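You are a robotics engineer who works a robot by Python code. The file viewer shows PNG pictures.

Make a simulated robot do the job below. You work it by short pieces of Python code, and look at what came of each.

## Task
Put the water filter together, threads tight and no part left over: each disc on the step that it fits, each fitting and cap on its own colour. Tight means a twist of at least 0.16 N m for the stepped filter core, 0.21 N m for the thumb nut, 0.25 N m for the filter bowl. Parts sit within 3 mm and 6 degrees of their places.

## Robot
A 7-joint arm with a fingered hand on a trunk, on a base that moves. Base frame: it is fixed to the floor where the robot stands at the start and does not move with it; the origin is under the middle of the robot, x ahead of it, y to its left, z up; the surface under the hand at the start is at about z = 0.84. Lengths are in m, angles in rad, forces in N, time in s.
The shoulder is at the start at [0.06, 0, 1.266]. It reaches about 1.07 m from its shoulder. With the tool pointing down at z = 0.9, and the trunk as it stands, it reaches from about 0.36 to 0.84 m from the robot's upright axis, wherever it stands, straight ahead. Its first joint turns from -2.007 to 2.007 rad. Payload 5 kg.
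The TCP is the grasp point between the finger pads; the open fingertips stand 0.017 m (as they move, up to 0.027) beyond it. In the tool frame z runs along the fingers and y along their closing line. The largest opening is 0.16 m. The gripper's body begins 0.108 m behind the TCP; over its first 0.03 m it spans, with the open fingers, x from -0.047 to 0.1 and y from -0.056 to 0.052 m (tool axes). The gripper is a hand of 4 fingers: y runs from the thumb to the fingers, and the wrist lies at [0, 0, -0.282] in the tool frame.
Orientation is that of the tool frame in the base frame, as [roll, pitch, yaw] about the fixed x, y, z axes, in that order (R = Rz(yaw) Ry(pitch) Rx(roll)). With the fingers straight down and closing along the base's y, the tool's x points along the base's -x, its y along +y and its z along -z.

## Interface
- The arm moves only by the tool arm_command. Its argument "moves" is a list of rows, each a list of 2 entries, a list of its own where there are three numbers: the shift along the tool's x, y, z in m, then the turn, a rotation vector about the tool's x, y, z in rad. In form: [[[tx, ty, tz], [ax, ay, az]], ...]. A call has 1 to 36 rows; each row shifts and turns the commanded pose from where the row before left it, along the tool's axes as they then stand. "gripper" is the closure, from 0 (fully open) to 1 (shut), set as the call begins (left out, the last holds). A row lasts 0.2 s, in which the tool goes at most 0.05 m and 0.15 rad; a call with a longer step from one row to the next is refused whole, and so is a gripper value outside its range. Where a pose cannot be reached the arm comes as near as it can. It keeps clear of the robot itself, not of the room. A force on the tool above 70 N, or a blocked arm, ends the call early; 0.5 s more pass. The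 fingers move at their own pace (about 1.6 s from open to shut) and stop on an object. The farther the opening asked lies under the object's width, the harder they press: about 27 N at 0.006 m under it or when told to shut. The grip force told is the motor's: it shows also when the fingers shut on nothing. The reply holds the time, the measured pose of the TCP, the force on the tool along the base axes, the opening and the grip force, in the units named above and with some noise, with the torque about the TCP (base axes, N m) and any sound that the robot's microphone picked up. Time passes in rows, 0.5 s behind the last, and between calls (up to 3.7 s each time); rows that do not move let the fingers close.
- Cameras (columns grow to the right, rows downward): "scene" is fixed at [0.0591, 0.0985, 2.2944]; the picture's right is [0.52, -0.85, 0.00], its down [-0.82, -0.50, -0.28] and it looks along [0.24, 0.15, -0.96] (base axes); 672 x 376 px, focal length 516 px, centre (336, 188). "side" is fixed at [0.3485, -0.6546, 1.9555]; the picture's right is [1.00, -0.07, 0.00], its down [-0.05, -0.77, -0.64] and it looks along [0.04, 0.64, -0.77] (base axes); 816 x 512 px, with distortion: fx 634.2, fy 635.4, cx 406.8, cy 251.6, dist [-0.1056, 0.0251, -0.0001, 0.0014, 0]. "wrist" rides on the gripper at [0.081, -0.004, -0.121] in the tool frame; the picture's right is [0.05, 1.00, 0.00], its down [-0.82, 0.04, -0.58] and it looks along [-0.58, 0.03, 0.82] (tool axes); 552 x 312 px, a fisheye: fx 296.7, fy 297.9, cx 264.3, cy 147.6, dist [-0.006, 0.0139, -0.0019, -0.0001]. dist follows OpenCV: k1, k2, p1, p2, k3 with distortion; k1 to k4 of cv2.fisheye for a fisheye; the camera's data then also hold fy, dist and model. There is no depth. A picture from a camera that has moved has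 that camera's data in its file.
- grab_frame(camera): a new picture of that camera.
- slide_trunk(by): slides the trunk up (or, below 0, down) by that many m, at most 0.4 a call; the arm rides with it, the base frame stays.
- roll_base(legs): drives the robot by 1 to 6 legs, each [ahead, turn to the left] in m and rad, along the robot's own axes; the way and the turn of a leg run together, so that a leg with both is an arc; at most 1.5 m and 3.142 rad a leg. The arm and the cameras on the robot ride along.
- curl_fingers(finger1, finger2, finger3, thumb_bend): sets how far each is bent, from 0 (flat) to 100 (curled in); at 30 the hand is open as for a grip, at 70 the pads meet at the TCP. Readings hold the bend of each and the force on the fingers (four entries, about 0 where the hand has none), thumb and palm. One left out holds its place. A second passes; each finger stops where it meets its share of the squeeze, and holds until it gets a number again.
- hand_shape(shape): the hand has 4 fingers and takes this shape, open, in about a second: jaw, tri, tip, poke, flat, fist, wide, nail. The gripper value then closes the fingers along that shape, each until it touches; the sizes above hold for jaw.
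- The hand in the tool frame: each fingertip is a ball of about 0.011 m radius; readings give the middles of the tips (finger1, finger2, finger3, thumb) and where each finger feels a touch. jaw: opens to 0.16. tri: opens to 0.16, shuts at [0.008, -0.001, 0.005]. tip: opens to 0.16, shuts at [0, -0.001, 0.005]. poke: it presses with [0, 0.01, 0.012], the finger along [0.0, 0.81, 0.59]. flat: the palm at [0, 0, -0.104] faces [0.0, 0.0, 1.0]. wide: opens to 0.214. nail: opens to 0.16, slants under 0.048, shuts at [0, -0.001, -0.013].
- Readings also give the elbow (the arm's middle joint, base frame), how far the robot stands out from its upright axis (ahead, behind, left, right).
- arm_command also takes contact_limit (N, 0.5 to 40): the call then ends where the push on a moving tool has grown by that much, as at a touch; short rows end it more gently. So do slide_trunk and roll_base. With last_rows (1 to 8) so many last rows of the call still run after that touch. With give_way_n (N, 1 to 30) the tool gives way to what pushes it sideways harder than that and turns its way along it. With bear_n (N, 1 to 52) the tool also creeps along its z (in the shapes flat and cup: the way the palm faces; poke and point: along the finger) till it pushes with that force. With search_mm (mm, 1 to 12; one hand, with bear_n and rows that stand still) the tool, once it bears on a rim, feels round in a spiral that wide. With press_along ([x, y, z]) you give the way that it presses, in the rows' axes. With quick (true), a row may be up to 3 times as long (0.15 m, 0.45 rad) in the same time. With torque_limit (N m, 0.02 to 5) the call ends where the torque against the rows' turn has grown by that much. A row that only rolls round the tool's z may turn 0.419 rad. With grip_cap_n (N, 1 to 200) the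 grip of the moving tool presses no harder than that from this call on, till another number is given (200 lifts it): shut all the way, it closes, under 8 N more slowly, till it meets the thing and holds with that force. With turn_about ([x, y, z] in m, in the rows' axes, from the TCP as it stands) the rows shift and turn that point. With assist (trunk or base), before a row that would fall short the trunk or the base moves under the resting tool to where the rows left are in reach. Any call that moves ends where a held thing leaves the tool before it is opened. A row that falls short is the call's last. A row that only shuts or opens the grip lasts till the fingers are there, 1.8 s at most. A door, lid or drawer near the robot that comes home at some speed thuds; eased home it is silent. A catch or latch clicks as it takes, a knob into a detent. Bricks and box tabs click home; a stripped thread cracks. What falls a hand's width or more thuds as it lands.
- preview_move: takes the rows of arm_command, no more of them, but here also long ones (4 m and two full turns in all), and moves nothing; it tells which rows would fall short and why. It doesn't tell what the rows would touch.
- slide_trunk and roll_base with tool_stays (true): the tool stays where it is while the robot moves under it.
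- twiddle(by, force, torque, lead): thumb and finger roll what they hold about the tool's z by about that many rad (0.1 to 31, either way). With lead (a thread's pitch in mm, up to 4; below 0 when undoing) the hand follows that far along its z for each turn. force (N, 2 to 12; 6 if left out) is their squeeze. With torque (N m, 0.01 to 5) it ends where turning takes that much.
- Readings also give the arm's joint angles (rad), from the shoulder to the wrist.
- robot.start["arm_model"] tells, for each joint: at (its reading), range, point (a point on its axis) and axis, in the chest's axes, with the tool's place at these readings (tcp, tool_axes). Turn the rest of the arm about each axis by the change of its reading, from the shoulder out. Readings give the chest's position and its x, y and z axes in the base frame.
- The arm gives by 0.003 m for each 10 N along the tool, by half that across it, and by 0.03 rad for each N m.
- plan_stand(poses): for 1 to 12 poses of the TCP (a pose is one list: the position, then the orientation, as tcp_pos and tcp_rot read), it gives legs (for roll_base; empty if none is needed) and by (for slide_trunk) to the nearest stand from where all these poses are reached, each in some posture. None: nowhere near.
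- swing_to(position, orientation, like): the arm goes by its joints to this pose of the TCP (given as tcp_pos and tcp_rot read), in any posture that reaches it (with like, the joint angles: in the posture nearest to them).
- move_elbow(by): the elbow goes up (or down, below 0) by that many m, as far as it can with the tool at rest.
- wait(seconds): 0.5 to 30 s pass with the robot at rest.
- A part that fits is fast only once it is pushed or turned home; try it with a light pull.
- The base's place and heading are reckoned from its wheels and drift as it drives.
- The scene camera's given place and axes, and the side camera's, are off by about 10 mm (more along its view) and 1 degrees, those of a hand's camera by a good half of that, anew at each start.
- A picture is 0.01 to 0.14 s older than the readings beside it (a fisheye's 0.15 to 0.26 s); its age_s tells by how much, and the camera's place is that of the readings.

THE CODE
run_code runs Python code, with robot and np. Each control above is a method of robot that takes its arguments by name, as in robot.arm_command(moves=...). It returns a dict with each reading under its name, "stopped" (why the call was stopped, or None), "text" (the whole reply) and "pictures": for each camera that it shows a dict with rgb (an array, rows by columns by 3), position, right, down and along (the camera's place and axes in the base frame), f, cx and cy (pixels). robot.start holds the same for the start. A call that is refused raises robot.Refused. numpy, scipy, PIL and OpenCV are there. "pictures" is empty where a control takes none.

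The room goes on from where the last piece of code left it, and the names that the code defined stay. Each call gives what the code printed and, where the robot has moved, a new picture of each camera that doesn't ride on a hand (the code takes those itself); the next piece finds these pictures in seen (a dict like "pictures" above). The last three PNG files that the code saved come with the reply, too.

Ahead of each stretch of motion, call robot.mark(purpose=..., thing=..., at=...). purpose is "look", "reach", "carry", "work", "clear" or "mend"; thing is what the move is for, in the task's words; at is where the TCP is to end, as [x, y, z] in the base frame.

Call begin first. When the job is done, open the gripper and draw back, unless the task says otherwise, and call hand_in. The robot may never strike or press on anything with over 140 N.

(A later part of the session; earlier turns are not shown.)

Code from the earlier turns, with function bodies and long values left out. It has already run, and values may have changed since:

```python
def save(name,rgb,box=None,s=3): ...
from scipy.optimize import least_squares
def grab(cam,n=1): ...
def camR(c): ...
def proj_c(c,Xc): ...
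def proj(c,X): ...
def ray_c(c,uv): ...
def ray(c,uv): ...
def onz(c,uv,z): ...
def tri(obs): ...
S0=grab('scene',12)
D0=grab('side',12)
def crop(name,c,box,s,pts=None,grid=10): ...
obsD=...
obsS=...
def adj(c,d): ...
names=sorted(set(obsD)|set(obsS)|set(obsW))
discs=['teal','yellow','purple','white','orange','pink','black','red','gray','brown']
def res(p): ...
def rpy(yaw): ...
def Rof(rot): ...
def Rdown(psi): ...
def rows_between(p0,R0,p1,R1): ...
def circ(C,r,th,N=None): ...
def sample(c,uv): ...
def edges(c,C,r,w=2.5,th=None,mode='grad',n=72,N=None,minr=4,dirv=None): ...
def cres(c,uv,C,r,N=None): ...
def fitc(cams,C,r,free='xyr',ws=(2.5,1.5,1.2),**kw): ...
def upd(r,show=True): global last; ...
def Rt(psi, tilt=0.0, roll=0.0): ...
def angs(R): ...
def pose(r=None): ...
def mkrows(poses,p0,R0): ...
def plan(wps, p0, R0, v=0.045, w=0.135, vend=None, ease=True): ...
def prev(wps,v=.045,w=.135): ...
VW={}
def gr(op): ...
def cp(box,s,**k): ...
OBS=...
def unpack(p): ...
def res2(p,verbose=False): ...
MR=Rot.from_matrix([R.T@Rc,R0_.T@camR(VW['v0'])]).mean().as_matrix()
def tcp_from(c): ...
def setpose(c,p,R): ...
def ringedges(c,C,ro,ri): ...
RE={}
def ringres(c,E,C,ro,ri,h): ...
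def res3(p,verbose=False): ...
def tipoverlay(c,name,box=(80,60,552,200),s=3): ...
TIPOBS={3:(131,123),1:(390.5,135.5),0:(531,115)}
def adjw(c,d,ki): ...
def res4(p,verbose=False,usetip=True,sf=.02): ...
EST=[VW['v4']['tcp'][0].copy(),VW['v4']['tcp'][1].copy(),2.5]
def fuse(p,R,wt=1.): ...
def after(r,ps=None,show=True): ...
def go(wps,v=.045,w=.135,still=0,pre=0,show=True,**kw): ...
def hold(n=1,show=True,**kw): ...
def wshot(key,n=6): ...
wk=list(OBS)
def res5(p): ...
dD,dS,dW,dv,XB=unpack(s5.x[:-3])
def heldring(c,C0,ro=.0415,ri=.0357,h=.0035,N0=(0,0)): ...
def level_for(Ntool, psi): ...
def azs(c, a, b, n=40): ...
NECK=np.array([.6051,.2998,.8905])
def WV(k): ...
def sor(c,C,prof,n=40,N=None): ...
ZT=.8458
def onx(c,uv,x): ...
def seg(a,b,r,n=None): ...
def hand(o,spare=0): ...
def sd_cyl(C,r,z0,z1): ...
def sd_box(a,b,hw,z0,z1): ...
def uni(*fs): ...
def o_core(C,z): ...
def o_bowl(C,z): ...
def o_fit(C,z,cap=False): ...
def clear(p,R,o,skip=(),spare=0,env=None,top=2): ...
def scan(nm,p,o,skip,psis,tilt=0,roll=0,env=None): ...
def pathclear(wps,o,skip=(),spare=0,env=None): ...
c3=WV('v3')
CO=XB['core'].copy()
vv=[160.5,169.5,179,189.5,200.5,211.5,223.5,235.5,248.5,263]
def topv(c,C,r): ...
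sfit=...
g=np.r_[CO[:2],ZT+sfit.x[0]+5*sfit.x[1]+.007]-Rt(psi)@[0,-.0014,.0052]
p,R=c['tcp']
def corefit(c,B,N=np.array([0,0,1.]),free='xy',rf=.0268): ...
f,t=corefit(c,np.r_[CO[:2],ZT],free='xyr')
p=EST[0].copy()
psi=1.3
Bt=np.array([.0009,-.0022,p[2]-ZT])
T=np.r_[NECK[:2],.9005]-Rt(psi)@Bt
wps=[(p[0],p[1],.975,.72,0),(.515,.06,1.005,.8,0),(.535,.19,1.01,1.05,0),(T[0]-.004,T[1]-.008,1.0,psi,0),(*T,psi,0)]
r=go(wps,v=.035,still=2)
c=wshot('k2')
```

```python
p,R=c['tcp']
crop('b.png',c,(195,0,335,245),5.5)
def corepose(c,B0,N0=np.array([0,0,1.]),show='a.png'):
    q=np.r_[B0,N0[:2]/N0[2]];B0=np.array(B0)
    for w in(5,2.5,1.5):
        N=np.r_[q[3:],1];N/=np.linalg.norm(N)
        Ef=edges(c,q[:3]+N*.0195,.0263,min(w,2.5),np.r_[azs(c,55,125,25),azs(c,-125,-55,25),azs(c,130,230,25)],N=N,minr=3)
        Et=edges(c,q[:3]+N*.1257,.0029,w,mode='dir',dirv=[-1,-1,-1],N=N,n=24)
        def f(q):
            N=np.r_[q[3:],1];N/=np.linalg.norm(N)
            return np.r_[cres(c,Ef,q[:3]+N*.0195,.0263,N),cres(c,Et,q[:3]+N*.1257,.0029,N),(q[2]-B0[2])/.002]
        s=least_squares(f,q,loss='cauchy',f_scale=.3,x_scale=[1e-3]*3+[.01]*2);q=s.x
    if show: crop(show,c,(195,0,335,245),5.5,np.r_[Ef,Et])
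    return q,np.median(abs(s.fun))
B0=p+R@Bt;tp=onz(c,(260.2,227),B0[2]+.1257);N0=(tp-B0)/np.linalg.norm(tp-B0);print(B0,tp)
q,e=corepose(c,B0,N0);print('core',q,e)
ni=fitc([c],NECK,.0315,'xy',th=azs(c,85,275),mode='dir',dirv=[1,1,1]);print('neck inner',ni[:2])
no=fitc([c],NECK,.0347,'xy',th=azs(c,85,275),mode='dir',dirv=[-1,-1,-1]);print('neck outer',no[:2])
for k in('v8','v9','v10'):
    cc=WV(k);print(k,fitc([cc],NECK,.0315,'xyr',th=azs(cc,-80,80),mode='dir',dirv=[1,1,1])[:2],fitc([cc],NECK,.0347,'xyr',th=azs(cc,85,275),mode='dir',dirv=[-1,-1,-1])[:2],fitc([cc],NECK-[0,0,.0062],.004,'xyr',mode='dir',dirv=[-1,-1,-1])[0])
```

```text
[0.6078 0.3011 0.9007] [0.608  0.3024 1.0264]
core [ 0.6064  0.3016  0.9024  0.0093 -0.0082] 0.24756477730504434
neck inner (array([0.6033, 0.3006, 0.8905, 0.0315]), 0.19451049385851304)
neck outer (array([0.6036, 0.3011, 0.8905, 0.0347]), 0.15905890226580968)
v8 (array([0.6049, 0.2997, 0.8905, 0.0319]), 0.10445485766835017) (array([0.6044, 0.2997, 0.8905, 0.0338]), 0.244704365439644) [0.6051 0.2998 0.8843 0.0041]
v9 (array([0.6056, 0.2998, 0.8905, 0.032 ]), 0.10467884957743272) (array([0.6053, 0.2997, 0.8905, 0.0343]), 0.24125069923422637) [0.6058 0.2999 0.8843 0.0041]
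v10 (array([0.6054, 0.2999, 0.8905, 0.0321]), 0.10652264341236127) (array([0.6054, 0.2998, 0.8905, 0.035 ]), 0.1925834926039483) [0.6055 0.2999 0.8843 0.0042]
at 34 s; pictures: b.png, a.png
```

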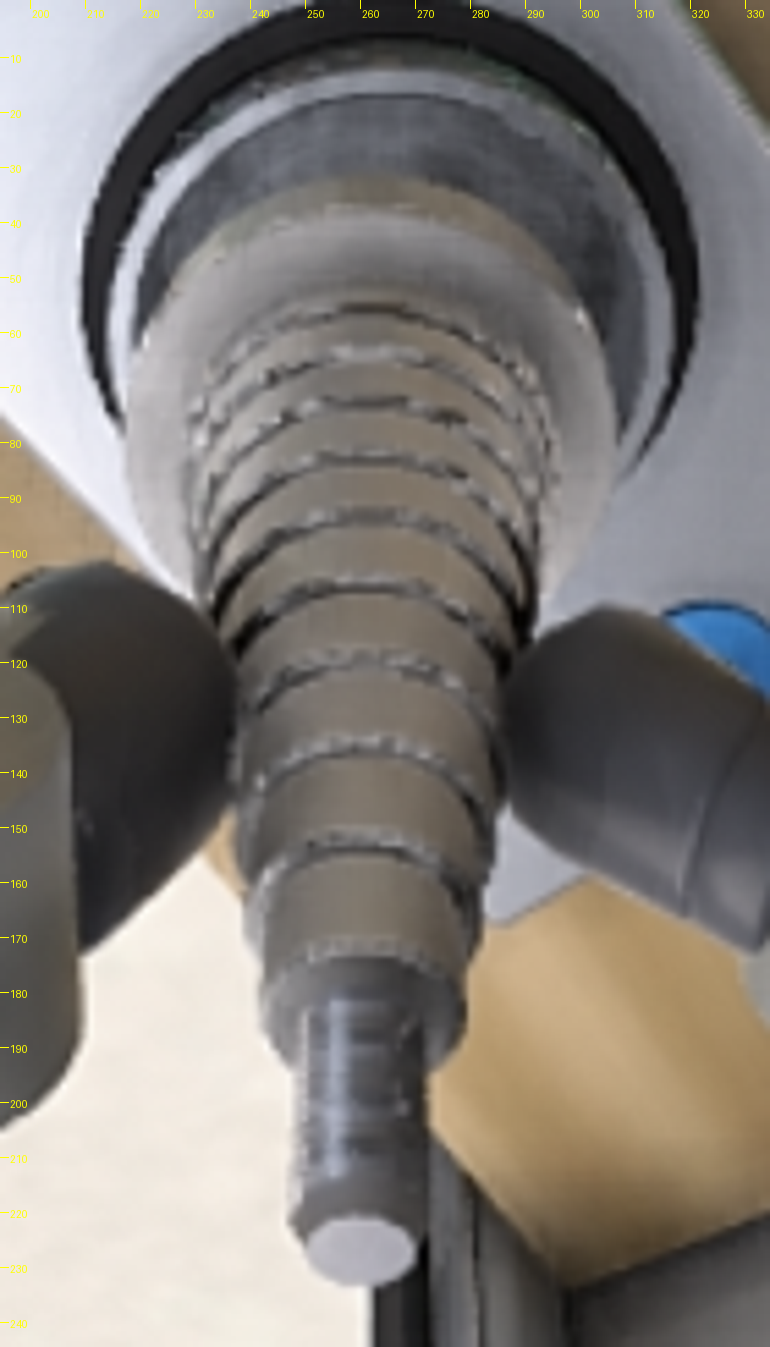

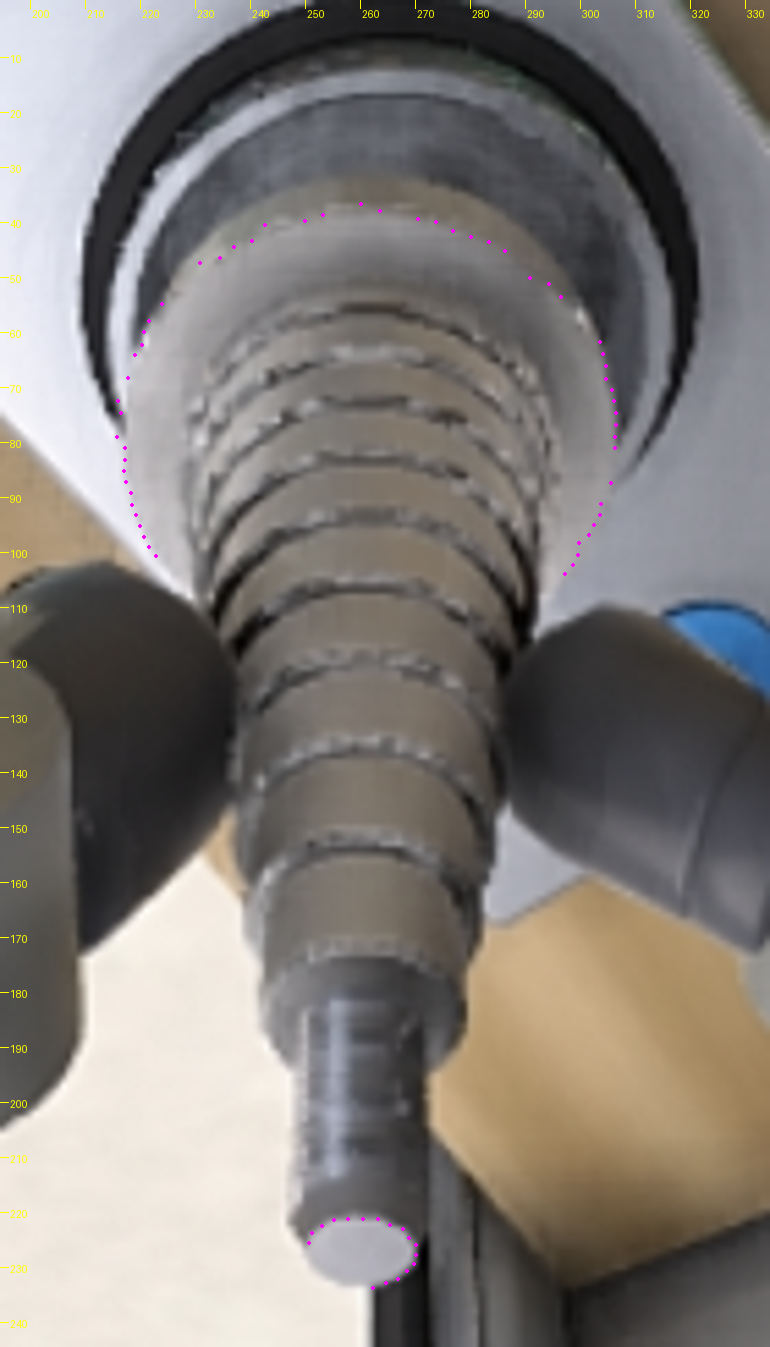

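```python
OBS['v8']=cp((0,0),2.5,stud=(614.5,240),gsp=(283,182),bsp=(937,299));OBS['v9']=cp((130,15),6,stud=(681,609))
OBS['v10']={**cp((0,0),2.5,B=(897,418),gsp=(307,166),bsp=(923,279)),**cp((170,0),8,stud=(624,708))}
OBS['v11']={**cp((0,0),2.5,Dn=(684,280),C=(620,458),gsp=(692,401),stud=(845,444),gfit=(121,33)),**cp((60,5),7,rpin=(365,849),bfit=(183,163))}
OBS['k1']={**cp((0,0),2.5,gcap=(98,318),bcap=(1092,213),gfit=(211,405),Dn=(898,641),C=(785,757),gsp=(878,731)),**cp((200,20),6,core=(388,1217))}
OBS['k2']=cp((0,0),2.5,A=(961,264),C=(319,14))
wk_old=list(wk);dv_old=dv.copy();wk=list(OBS);dv=np.array([dv_old[wk_old.index(k)] if k in wk_old else np.zeros(6) for k in wk])
CE=[]
for k in('v0','v1','v8','v9','v10','k2'):
    cc=WV(k)
    if k=='k2': o=fitc([cc],[.6034,.3008,.8905],.0318,'xy',th=azs(cc,85,275,24),mode='dir',dirv=[1,1,1])
    else: o=fitc([cc],NECK,.032,'xy',th=azs(cc,-80,80,20),mode='dir',dirv=[1,1,1])
    CE.append((k,'ni',o[2][0]))
    if k in('v0','v1','v10','k2'):
        o=fitc([cc],o[0][:3],.035,'xy',th=azs(cc,110,250,16),mode='dir',dirv=[-1,-1,-1]);CE.append((k,'no',o[2][0]))
cc=WV('k1');CE.append(('k1','cf',corefit(cc,np.r_[CO[:2],ZT],free='xyr')[0][2][0][::2]))
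for k in('v2','v3','v4'):
    cc=WV(k);CE.append((k,'cf',fitc([cc],[*CO[:2],ZT+.0195],.0264,'xy',th=np.r_[azs(cc,60,110,8),azs(cc,-110,-60,8),azs(cc,130,230,8)],mode='dir',dirv=[0,0,-1])[2][0]))
def res6(p,vb=False):
    zn,rni,rno,zf,rf=p[-5:];ro,ri,h=p[-8:-5];dD,dS,dW,dv,X=unpack(p[:-8]);r=[];CS={}
    for c,o,d in ((D0,obsD,dD),(S0,obsS,dS)):
        e=proj(adj(c,d),[X[n] for n in o])-np.array(list(o.values()));r+=list((e/.3).ravel())+list(d[:3]/[.008,.008,.02])+list(d[3:]/.012)
    r+=list(dW[:3]/[.005,.005,.015])+list(dW[3:]/.01)
    for k,d in zip(wk,dv):
        o=OBS[k];c=CS[k]=adj(VW[k],dW+d);r+=list(d[:3]/.0006)+list(d[3:]/.001)
        if o:
            e=proj(c,[X[n] for n in o])-np.array(list(o.values()));r+=list((e/.35).ravel())
            if vb: print(k,abs(e).max().round(1),(d*1e3).round(1))
        if k in RE: r+=list(ringres(c,RE[k],X['oring']+[0,0,h/2],ro,ri,h)/.35)
    for k,t,E in CE:
        C,rr={'ni':([*X['stud'][:2],zn],rni),'no':([*X['stud'][:2],zn],rno),'cf':([*X['core'][:2],zf],rf)}[t]
        r+=list(cres(CS[k],E,np.array(C),rr)/.45)
    c=adj(VW['v4'],dW);p_,R_=c['tcp'];e=proj(c,p_+c['tips'][list(TIPOBS)]@R_.T)-np.array(list(TIPOBS.values()));r+=list(e.ravel()/2.5)
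    if vb: print('tips',e.round(1).tolist())
    z=np.array([X[n][2] for n in discs]);r+=list((z-z.mean())/.0002)
    z=np.array([X[n][2] for n in('A','B','C','Dn')]);r+=list((z-z.mean())/.0002)
    r+=[(X['bsp'][2]-X['gsp'][2])/.0005,(X['bcap'][2]-X['gcap'][2])/.001,(X['bfit'][2]-X['gfit'][2])/.001,(X['oring'][2]-h/2-.8457)/.0006]
    return np.array(r)
s6=least_squares(res6,np.r_[dD,dS,dW,dv.ravel(),np.array([XB[n] for n in names]).ravel(),.0417,.0358,.0034,.8905,.032,.035,ZT+.0195,.0264],loss='soft_l1',f_scale=1.5,x_scale=1e-3,max_nfev=20)
a=unpack(s6.x[:-8]);res6(s6.x,True);print(s6.cost,len(s6.fun),s6.x[-8:],'\nold',dW,'\nnew',a[2],MR@a[2][:3])
for n in names:print(n,a[4][n],((a[4][n]-XB[n])*1e3).round(1))
```

```text
v0 0.6 [ 0.2 -0.4  0.3  0.2  0.2 -0.5]
v1 1.1 [ 0.1 -0.4 -0.2  0.2 -0.  -0.1]
v2 0.8 [ 1.6  1.8  1.1 -0.9  0.7  0.5]
v3 0.6 [-0.1 -0.5  0.3  0.3  0.   0.4]
v4 0.3 [ 0.3 -0.4 -0.6  0.4  0.3  0.2]
v8 0.5 [-0.1  0.2  0.1  0.  -0.1  0.2]
v9 0.0 [ 0.2 -0.4  0.2  0.1  0.1  0. ]
v10 0.5 [ 0.  -0.5  1.4  0.   0.1  0.1]
v11 1.2 [ 0.1  1.1 -0.9 -1.1 -0.1  0.6]
k1 1.2 [-0.3  1.2 -2.  -1.  -0.3 -2.8]
k2 0.4 [-1.2 -0.8 -0.6  0.3 -0.3 -0.2]
tips [[-1.7, 2.4], [-0.8, 1.0], [-0.9, 4.2]]
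169.8581520192118 845 [0.0419 0.0361 0.0033 0.8914 0.0318 0.0348 0.8645 0.027 ] 
old [-0.0023  0.0006  0.0216 -0.002   0.0167 -0.0002] 
new [-0.003  -0.0003  0.02   -0.0056  0.0169 -0.0035] [-0.0114 -0.0024  0.0166]
A [0.5132 0.3632 0.8681] [-0.7 -1.   1.2]
B [0.6099 0.4109 0.8683] [-1.  -0.8  1.2]
C [0.6964 0.2341 0.8683] [-0.6 -0.1  1.3]
Dn [0.6004 0.1865 0.8683] [-0.4 -0.5  1.3]
bcap [0.4531 0.0757 0.8615] [ 0.  -0.7  1.5]
bfit [ 0.6481 -0.0207  0.8846] [0.7 0.  0.1]
black [0.3041 0.6054 0.8581] [-1.5 -1.5  0.7]
brown [0.3956 0.5813 0.8581] [-1.4 -1.1  0.7]
bsp [0.5698 0.3685 0.8823] [-1.8 -0.7  1.1]
core [ 0.5372 -0.0091  0.9724] [-0.5 -0.8  0.9]
gcap [ 0.6871 -0.1207  0.8608] [ 0.5 -0.1  0.4]
gfit [ 0.6614 -0.0688  0.8844] [ 0.9 -0.2 -0.3]
gray [0.2226 0.7183 0.8581] [-1.8 -2.   0.7]
gsp [0.6392 0.2284 0.8818] [-0.5 -0.5  0.6]
nut [0.1672 0.6987 0.8609] [-1.7 -2.1  0.5]
orange [0.2263 0.629  0.8581] [-1.6 -1.9  0.7]
oring [ 0.5569 -0.108   0.8478] [ 0.3 -1.   0.1]
pink [0.3911 0.4923 0.8582] [-1.2 -1.1  0.6]
purple [0.361  0.7564 0.8582] [-1.9 -1.8  0.6]
rcap [0.254  0.548  0.8607] [-1.4 -1.7  0.5]
red [0.283  0.4933 0.8581] [-1.2 -1.7  0.6]
rpin [0.6265 0.0644 1.0011] [-0.1  0.   0.3]
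stud [0.6048 0.2985 0.8852] [-0.9 -0.3  0.9]
teal [0.4722 0.5186 0.8581] [-1.1 -0.8  0.7]
white [0.2888 0.7413 0.8581] [-1.9 -1.7  0.7]
yellow [0.406  0.6901 0.8581] [-1.8 -1.4  0.7]
at 34 s; pictures: none, as the robot has not moved
```

```python
dD,dS,dW,dv,XB=unpack(s6.x[:-8]);Dc=adj(D0,dD);Sc=adj(S0,dS)
def WV(k): return adj(VW[k],dW)
ZT=.8462;ZH=.8683;ZN=.8914;NECK=np.array([.6048,.2988,ZN])
c=WV('k1');f,t=corefit(c,np.r_[XB['core'][:2],ZT],free='xyr');print('k1',f[0],t[0])
c=WV('k2');p,R=c['tcp']
q,e=corepose(c,q[:3],show=None);print('core',q,e)
def neckfit(c,C0=None,a=85,b=275):
    C0=NECK if C0 is None else C0
    ni=fitc([c],C0,.0318,'xy',th=azs(c,a,b),mode='dir',dirv=[1,1,1],ws=(4,2,1.2));no=fitc([c],ni[0][:3],.0348,'xy',th=azs(c,a,b),mode='dir',dirv=[-1,-1,-1],ws=(1.5,1.2))
    return ni,no
ni,no=neckfit(c);print(ni[:2],no[:2])
nk=(ni[0][:3]+no[0][:3])/2
N=np.r_[q[3:],1];N/=np.linalg.norm(N);Nt=R.T@N;Bt=R.T@(q[:3]-p);psi=angs(R)[0];tl,rl=level_for(Nt,psi);print(Bt,tl,rl)
T=np.r_[nk[:2],.888]-Rt(psi,tl,rl)@Bt;print(T-p)
r=go([(T[0],T[1],T[2]+.007,psi,tl,rl),(*T,psi,tl,rl)],v=.005,still=1)
c=wshot('k3');p,R=c['tcp']
q,e=corepose(c,p+R@Bt);print('core',q,e);ni,no=neckfit(c,nk);print(ni[:2],no[:2])
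crop('b.png',c,(200,10,330,120),10)
```

```text
k1 [ 0.5359 -0.0097  0.8657  0.0264] [ 0.5357 -0.0102  0.9719  0.003 ]
core [ 0.607   0.3004  0.9034  0.0069 -0.0114] 0.24162733609074288
(array([0.6039, 0.2997, 0.8914, 0.0318]), 0.14406083677185993) (array([0.6038, 0.2999, 0.8914, 0.0348]), 0.33983163339443734)
[ 0.0018 -0.0017  0.0757] -0.005424158424036232 0.0077908598750119264
[-0.0037  0.0003 -0.0154]
t 35.8 stop: None | pos [0.6015 0.3015 0.9626] psi/tilt [ 1.294 -0.004  0.005] F [0.4, -0.6, -0.7] M [0.01, -0.01, -0.02] open 0.0211 grip 9.2
shot k3 tcp [0.6015 0.3015 0.9634] [ 1.2933 -0.0035  0.0047]
core [ 0.6027  0.2991  0.888   0.0029 -0.0076] 0.19546950927587248
(array([0.6044, 0.2986, 0.8914, 0.0318]), 0.15014271866063905) (array([0.6041, 0.2985, 0.8914, 0.0348]), 0.23978286619382877)
at 36 s; pictures: scene, side, a.png, b.png
```

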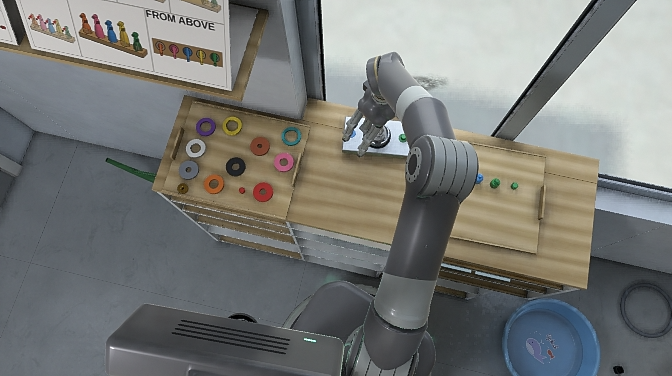

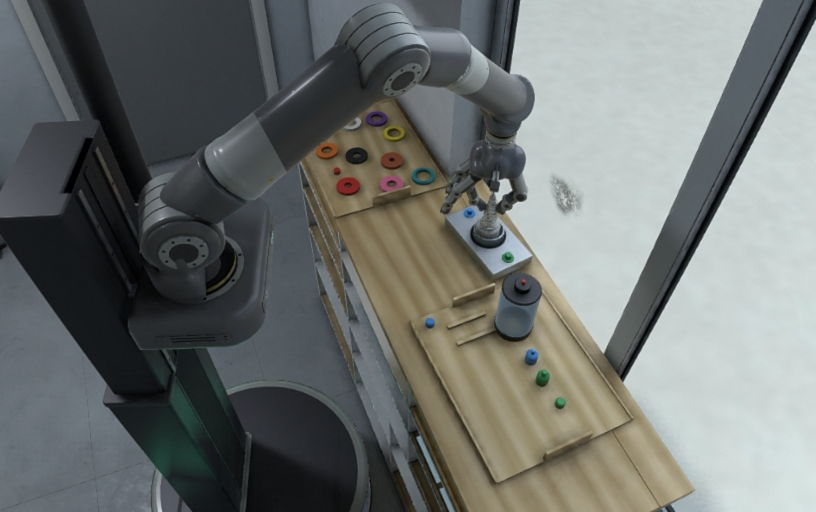

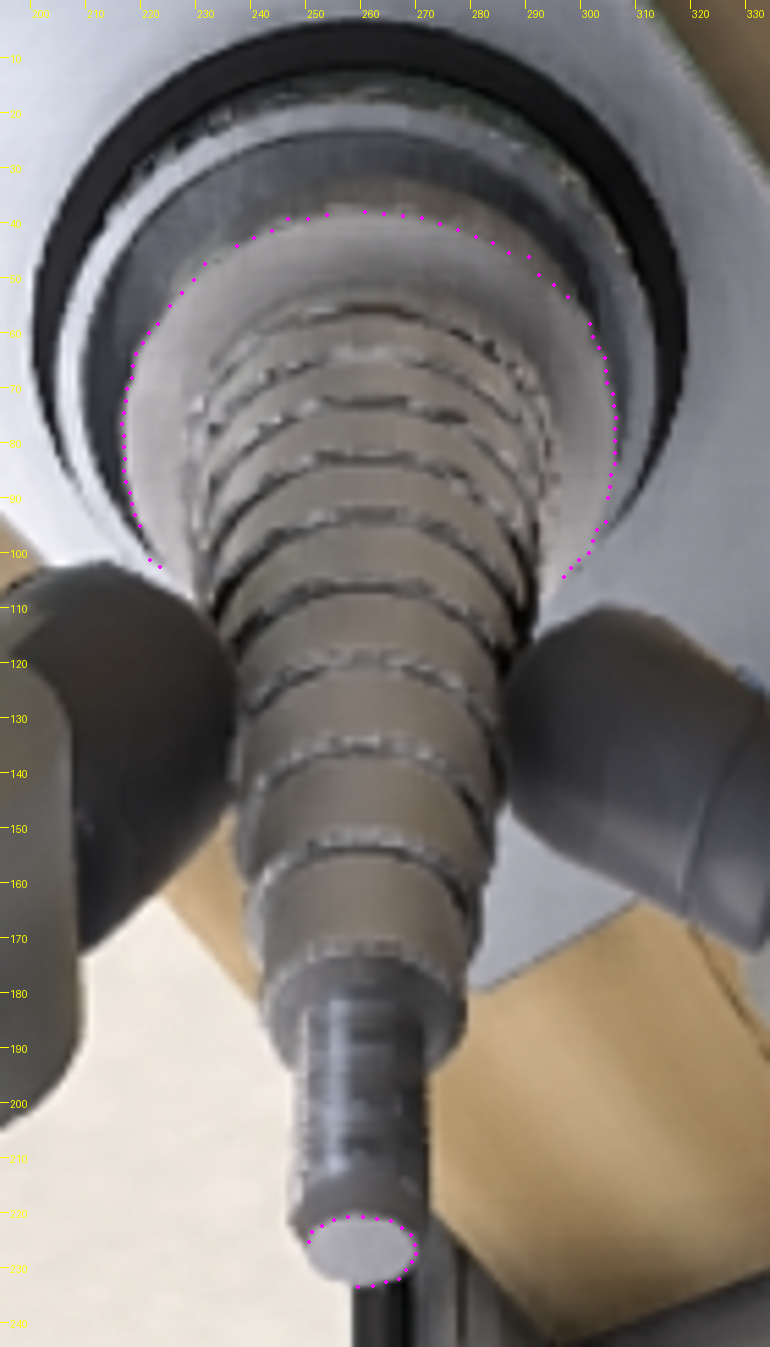

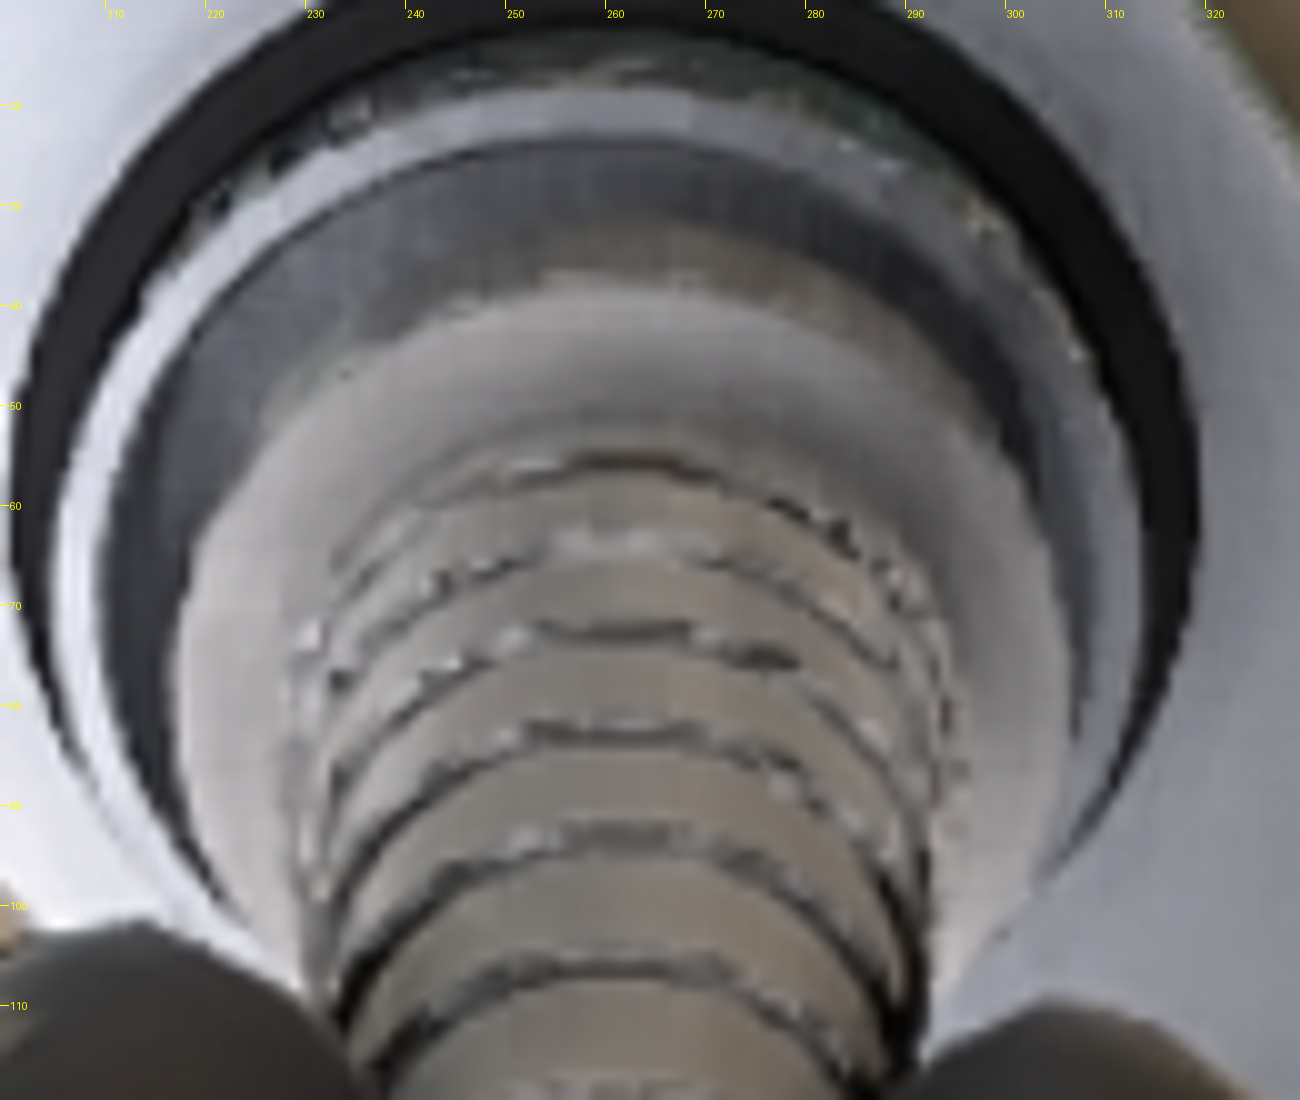

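```python
a=angs(R);d=(ni[0][:2]+no[0][:2])/2-q[:2];Bt=R.T@(q[:3]-p)
T=p+np.r_[d,0]
r=go([(T[0],T[1],T[2]-.0012,*a),(T[0],T[1],T[2]-.021,*a)],v=.002,contact_limit=3)
print(r['fingertips'],r['finger forces'],r.get('touch'))
c=wshot('k4');p,R=c['tcp']
q,e=corepose(c,p+R@Bt);print('core',q,e);ni,no=neckfit(c,nk);print(ni[:2],no[:2])
```

```text
t 37.9 stop: stopped in row 8: the force on the tool changed by as much as was asked; the commanded pose now lies on the row's line, as far along as the tool got | pos [0.6038 0.2993 0.9526] psi/tilt [ 1.294 -0.004  0.003] F [0.0, -1.9, -1.7] M [-0.02, 0.05, -0.04] open 0.0211 grip 9.1
[[0.0298, 0.0954, 0.0054], [0.0001, 0.0175, 0.0058], [-0.0301, 0.0944, 0.0041], [0.0004, -0.024, 0.0028]] [0.0, 6.4, 0.1, 0.0, 6.5, 0.1] [None, [0.0, 0.0109, 0.0088], None, [-0.0007, -0.0137, 0.0061]]
shot k4 tcp [0.6035 0.2994 0.9526] [ 1.2928 -0.0034  0.004 ]
core [ 0.6049  0.2966  0.877  -0.0001 -0.0106] 0.10142835328543076
(array([0.6055, 0.2982, 0.8914, 0.0318]), 0.17715109937350326) (array([0.6052, 0.2982, 0.8914, 0.0348]), 0.15498793210635542)
at 38 s; pictures: scene, side, a.png
```

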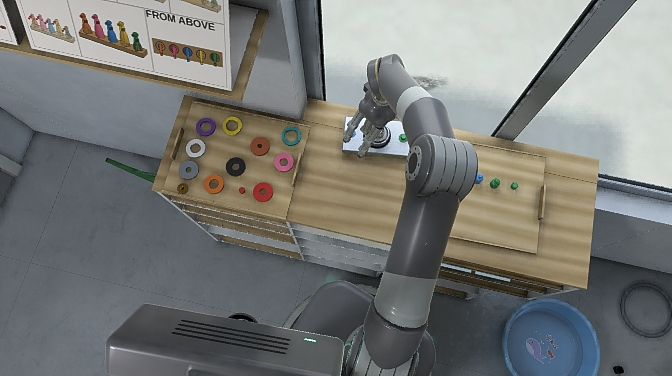

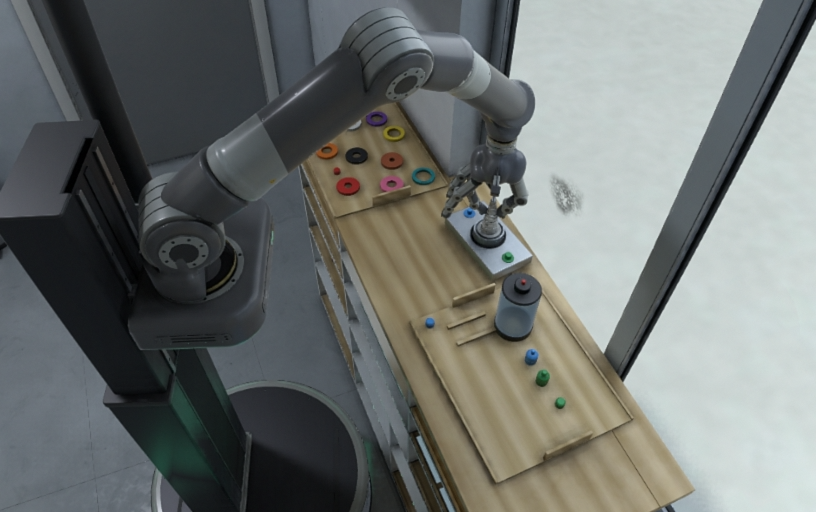

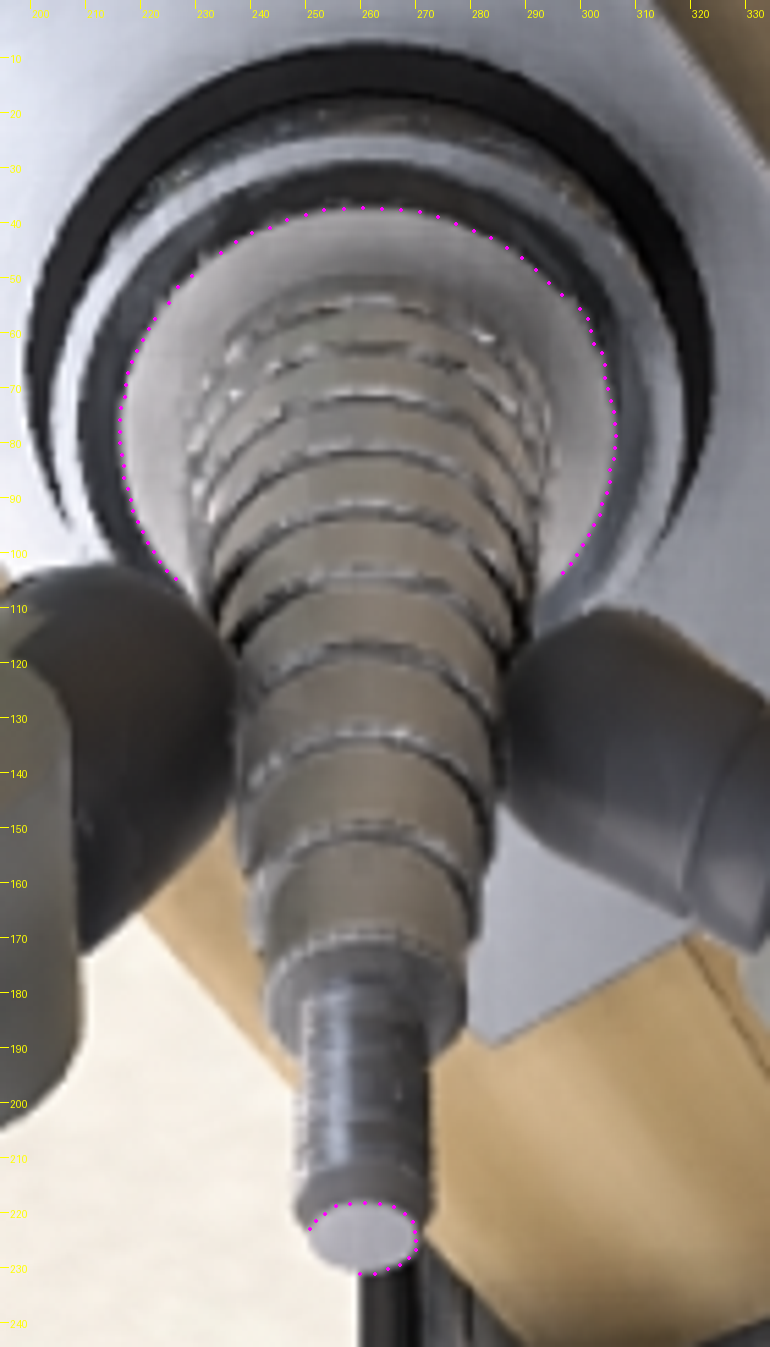

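```python
robot.mark(purpose='work',thing='stepped filter core',at=[float(p[0]),float(p[1]),.945])
r=go([(p[0],p[1]-.0004,p[2],*angs(R))],still=4,bear_n=3);print(r['text'])
c=wshot('k5');p,R=c['tcp']
q,e=corepose(c,p+R@Bt);print('core',q,e);ni,no=neckfit(c,nk);print(ni[:2],no[:2])
```

```text
t 39.4 stop: None | pos [0.6039 0.2993 0.9526] psi/tilt [ 1.294 -0.004  0.005] F [0.3, -1.6, 1.4] M [-0.04, 0.0, 0.0] open 0.0205 grip 4.6
clock: 39.4
tcp_pos: [0.6039, 0.2993, 0.9526]
tcp_rot: [-3.137, -0.004, -1.848]
contact_force: [0.3, -1.6, 1.4]
mean force: [-0.28, -1.16, 2.65]
moment: [-0.04, 0.0, 0.0]
opening: 0.0205
grasp_force: 4.6
shape: tip
bend: [27.0, 66.0, 27.0, 64.0]
finger forces: [0.0, 4.7, 0.1, 0.0, 5.0, 0.0]
fingertips: [[0.0298, 0.0954, 0.0054], [-0.0001, 0.0193, 0.0059], [-0.0299, 0.0948, 0.0036], [-0.0001, -0.0228, 0.0041]]
touch: [-, [-0.0003, 0.0107, 0.0084], -, [-0.0008, -0.0132, 0.0072]]
joint angles: [-0.229, 0.902, 0.407, 1.515, -0.7, 0.953, -2.309]
elbow: [0.3723, 0.088, 1.4791]
joints allow a turn about the tool's z of: [6.283, -0.873]
trunk travel left (down, up): [-0.875, 0.115]
robot x, y, heading: [-0.0012, 0.0051, 0.001]
stands out: [0.683, 0.302, 0.369, 0.345]
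chest position: [-0.0001, 0.0002, 1.2663]
chest axes: [[1.0, 0.0, 0.0001], [0.0, 1.0, 0.0], [-0.0001, 0.0, 1.0]]
shot k5 tcp [0.6036 0.2993 0.9526] [ 1.2931 -0.0033  0.0054]
core [ 0.6047  0.2965  0.8767  0.0002 -0.0088] 0.10331461602201034
(array([0.605 , 0.2981, 0.8914, 0.0318]), 0.20942946578755803) (array([0.6049, 0.2981, 0.8914, 0.0348]), 0.17866509266457914)
at 39 s; pictures: scene, side, a.png
```

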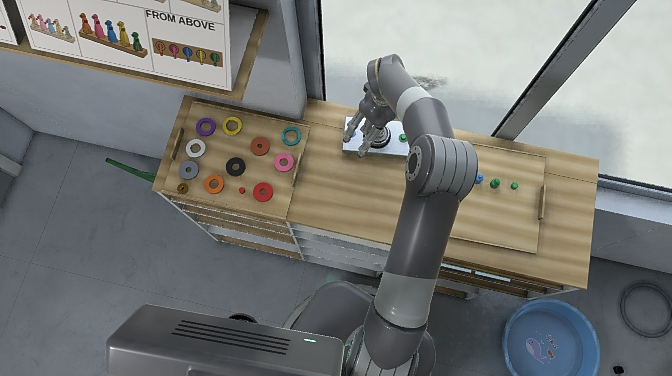

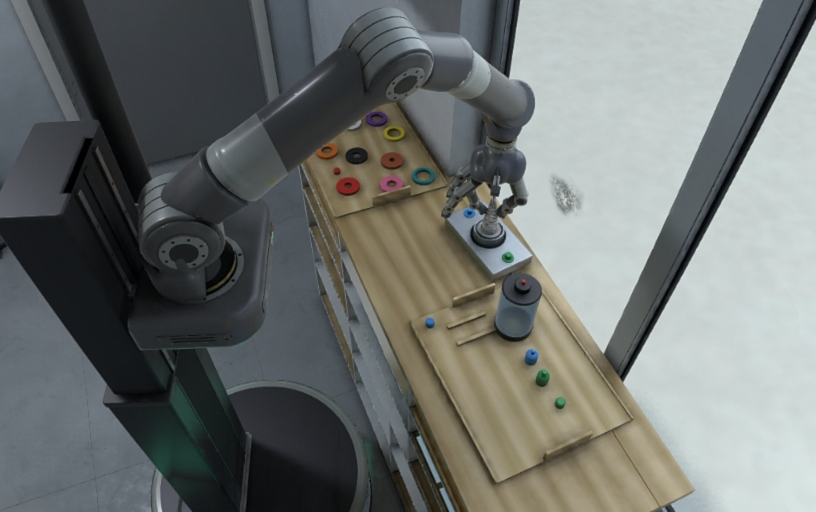

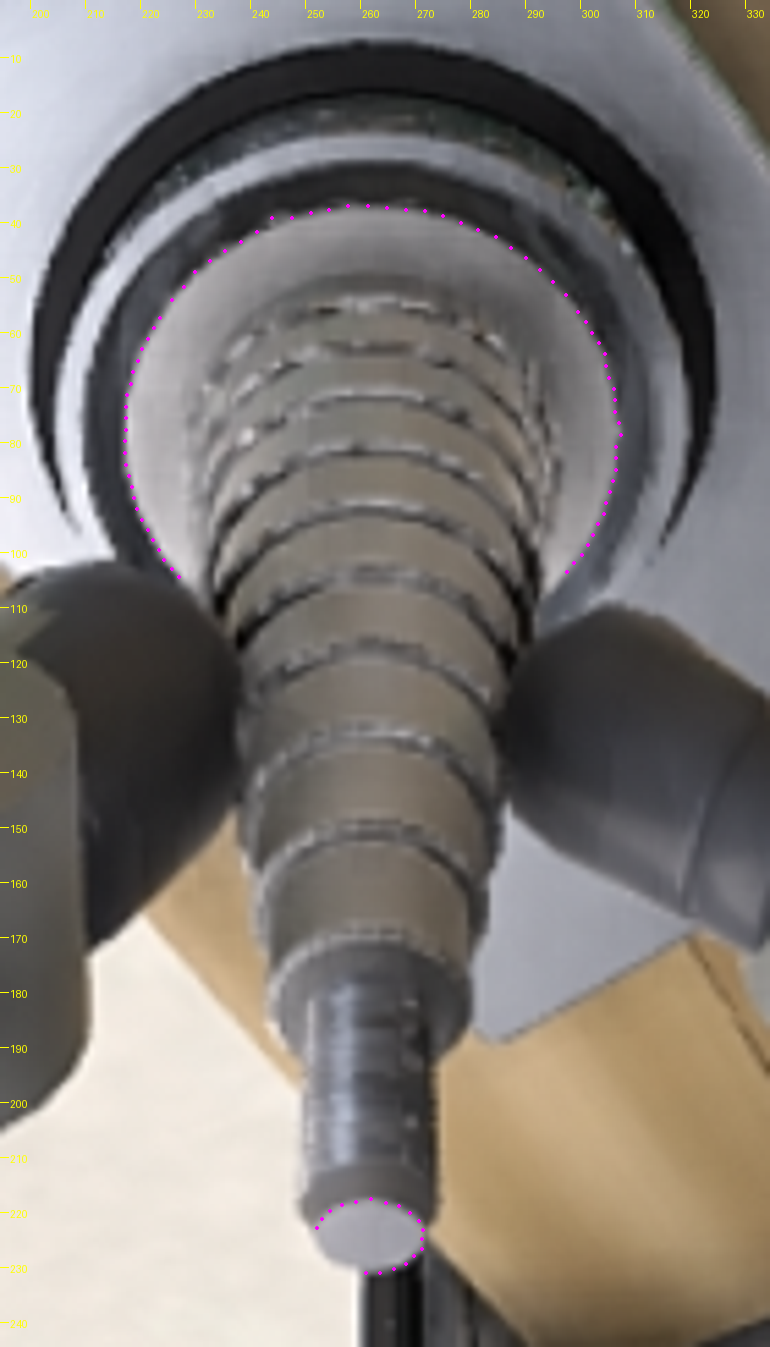

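```python
r=after(robot.twiddle(by=6.3,force=8,torque=.22,lead=2));print(r['text'])
c=wshot('k6');p,R=c['tcp']
q,e=corepose(c,np.r_[q[:2],q[2]-.002]);print('core',q,e);ni,no=neckfit(c,nk);print(ni[:2],no[:2])
```

```text
t 58.9 stop: None | pos [0.5991 0.3004 0.9484] psi/tilt [ 2.929  0.011 -0.009] F [0.7, 0.2, 0.4] M [-0.03, -0.03, 0.05] open 0.0292 grip 0.1
clock: 58.9
tcp_pos: [0.5991, 0.3004, 0.9484]
tcp_rot: [3.133, 0.011, -0.213]
contact_force: [0.7, 0.2, 0.4]
mean force: [-0.47, 0.2, 0.17]
moment: [-0.03, -0.03, 0.05]
opening: 0.0292
grasp_force: 0.1
shape: tip
bend: [2.0, 63.0, 2.0, 63.0]
finger forces: [0.0, 0.1, 0.0, 0.1, 0.1, 0.0]
fingertips: [[0.0299, 0.1232, -0.0145], [-0.0005, 0.0256, 0.0059], [-0.0302, 0.1227, -0.0139], [-0.0002, -0.027, 0.0036]]
joint angles: [-0.909, 0.962, -0.599, 1.517, 0.368, 1.028, 1.597]
elbow: [0.2831, 0.2522, 1.4635]
trunk travel left (down, up): [-0.875, 0.115]
robot x, y, heading: [-0.0012, 0.0051, 0.001]
stands out: [0.707, 0.302, 0.382, 0.345]
chest position: [0.0001, 0.0004, 1.2663]
chest axes: [[1.0, 0.0, -0.0001], [0.0, 1.0, -0.0002], [0.0001, 0.0002, 1.0]]
fingers rolled: 6.301
strokes: 3
shot k6 tcp [0.5987 0.3004 0.9486] [ 2.9274  0.0103 -0.0092]
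core [ 0.6052  0.2971  0.8799  0.0331 -0.0295] 0.36027935443240205
(array([0.6059, 0.2997, 0.8914, 0.0318]), 0.16965126570017536) (array([0.6061, 0.2996, 0.8914, 0.0348]), 0.1336260708749381)
at 59 s; pictures: scene, side, a.png
```

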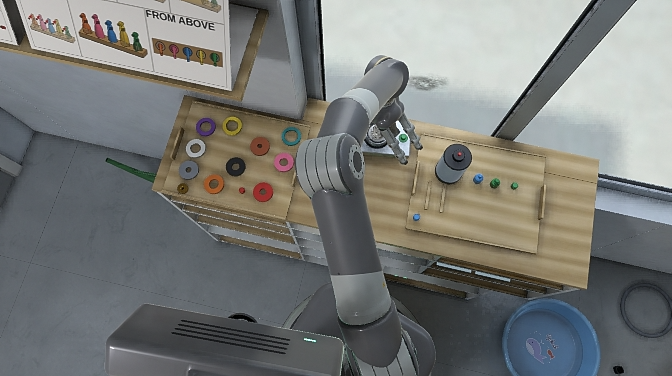

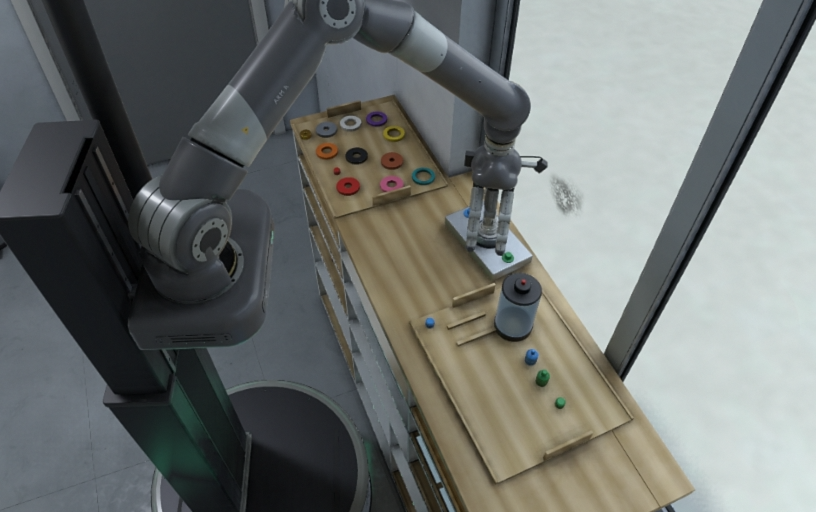

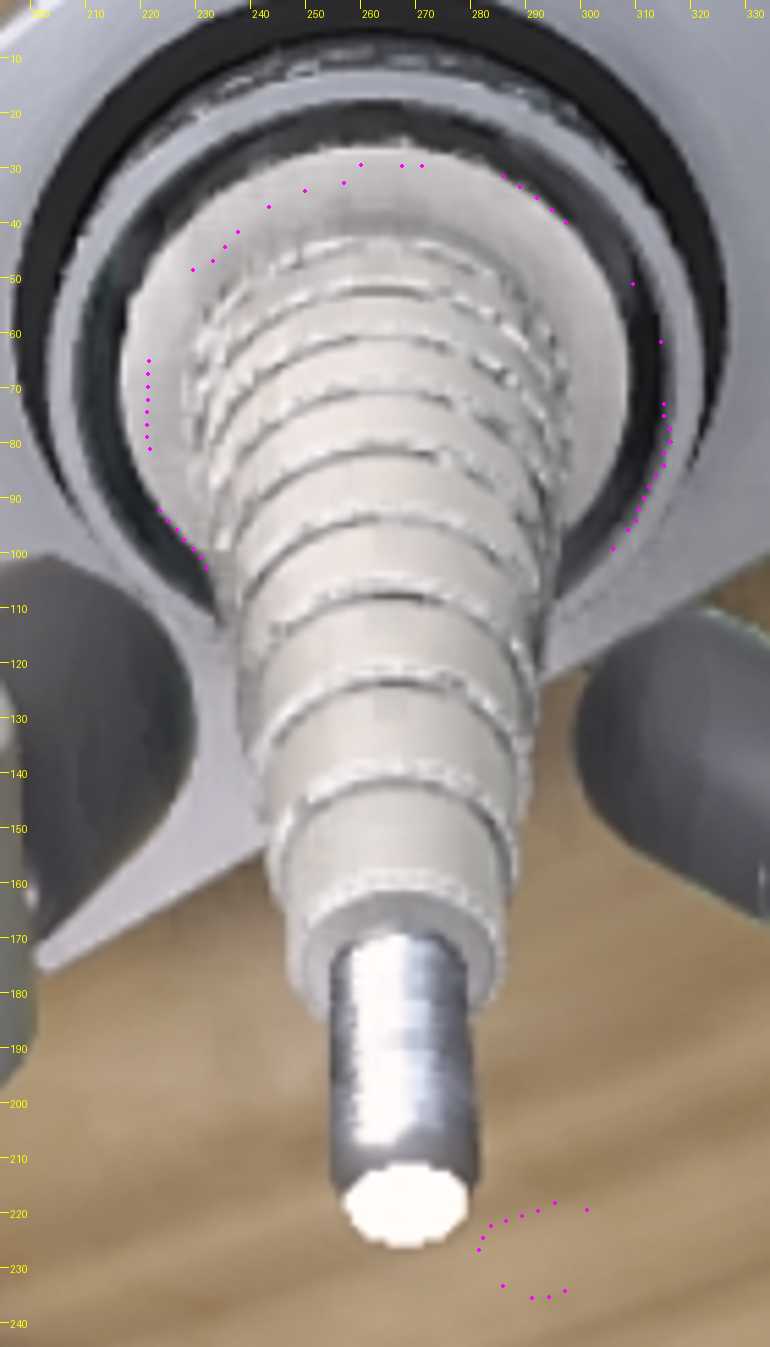

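```python
def corez(c,nk,z0=None,uvtop=None):
    # axis through the neck's centre, upright: heights of flange top and rod top
    best=None
    for z in np.arange(.884,.902,.002):
        f=fitc([c],[*nk[:2],z],.0266,'zr',th=np.r_[azs(c,55,305,60)],mode='dir',dirv=[-1,-1,-1],ws=(2,1.2),minr=10)
        sc=len(f[2][0])-100*f[1]
        if best is None or sc>best[0]: best=(sc,f)
    f=best[1];out=[f[0][2:],round(f[1],2)]
    if uvtop is not None:
        s=least_squares(lambda z:proj(c,[*nk[:2],z[0]])[0]-uvtop,[1.0],x_scale=1e-3);out+=[s.x,s.fun.round(1)]
    return out
for k,uv in(('k5',(261.6,224.3)),('k6',(268.2,218.3))):
    cc=WV(k);ni,no=neckfit(cc,nk);n_=(ni[0][:3]+no[0][:3])/2;print(k,n_,corez(cc,n_,uvtop=uv))
for turn in(1.2,1.6,2.0,2.4):
    n=int(np.ceil(turn/.15));print(turn,robot.preview_move(moves=[[[0,0,0],[0,0,turn/n]]]*n)['text'].split('\n')[0])
save('a.png',c['rgb'],None,2.5)
S=grab('scene',6);D=grab('side',6);crop('b.png',D,(430,110,600,290),6)
```

```text
k5 [0.605  0.2981 0.8914] [array([0.892, 0.027]), 0.1, array([1.0001]), array([ 1., -0.])]
k6 [0.606  0.2997 0.8914] [array([0.8909, 0.027 ]), 0.11, array([0.9986]), array([ 1.1, -0. ])]
1.2 every row is in reach
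1.6 every row is in reach
2.0 every row is in reach
2.4 would fall short: row 15, 16 (row 15: the arm would meet the robot's body; short by 0.0 m and 0.07 rad; another posture of the arm reaches the last pose; with assist the robot looks for a place from which the rows are in reach)
at 59 s; pictures: scene, side, a.png, b.png
```

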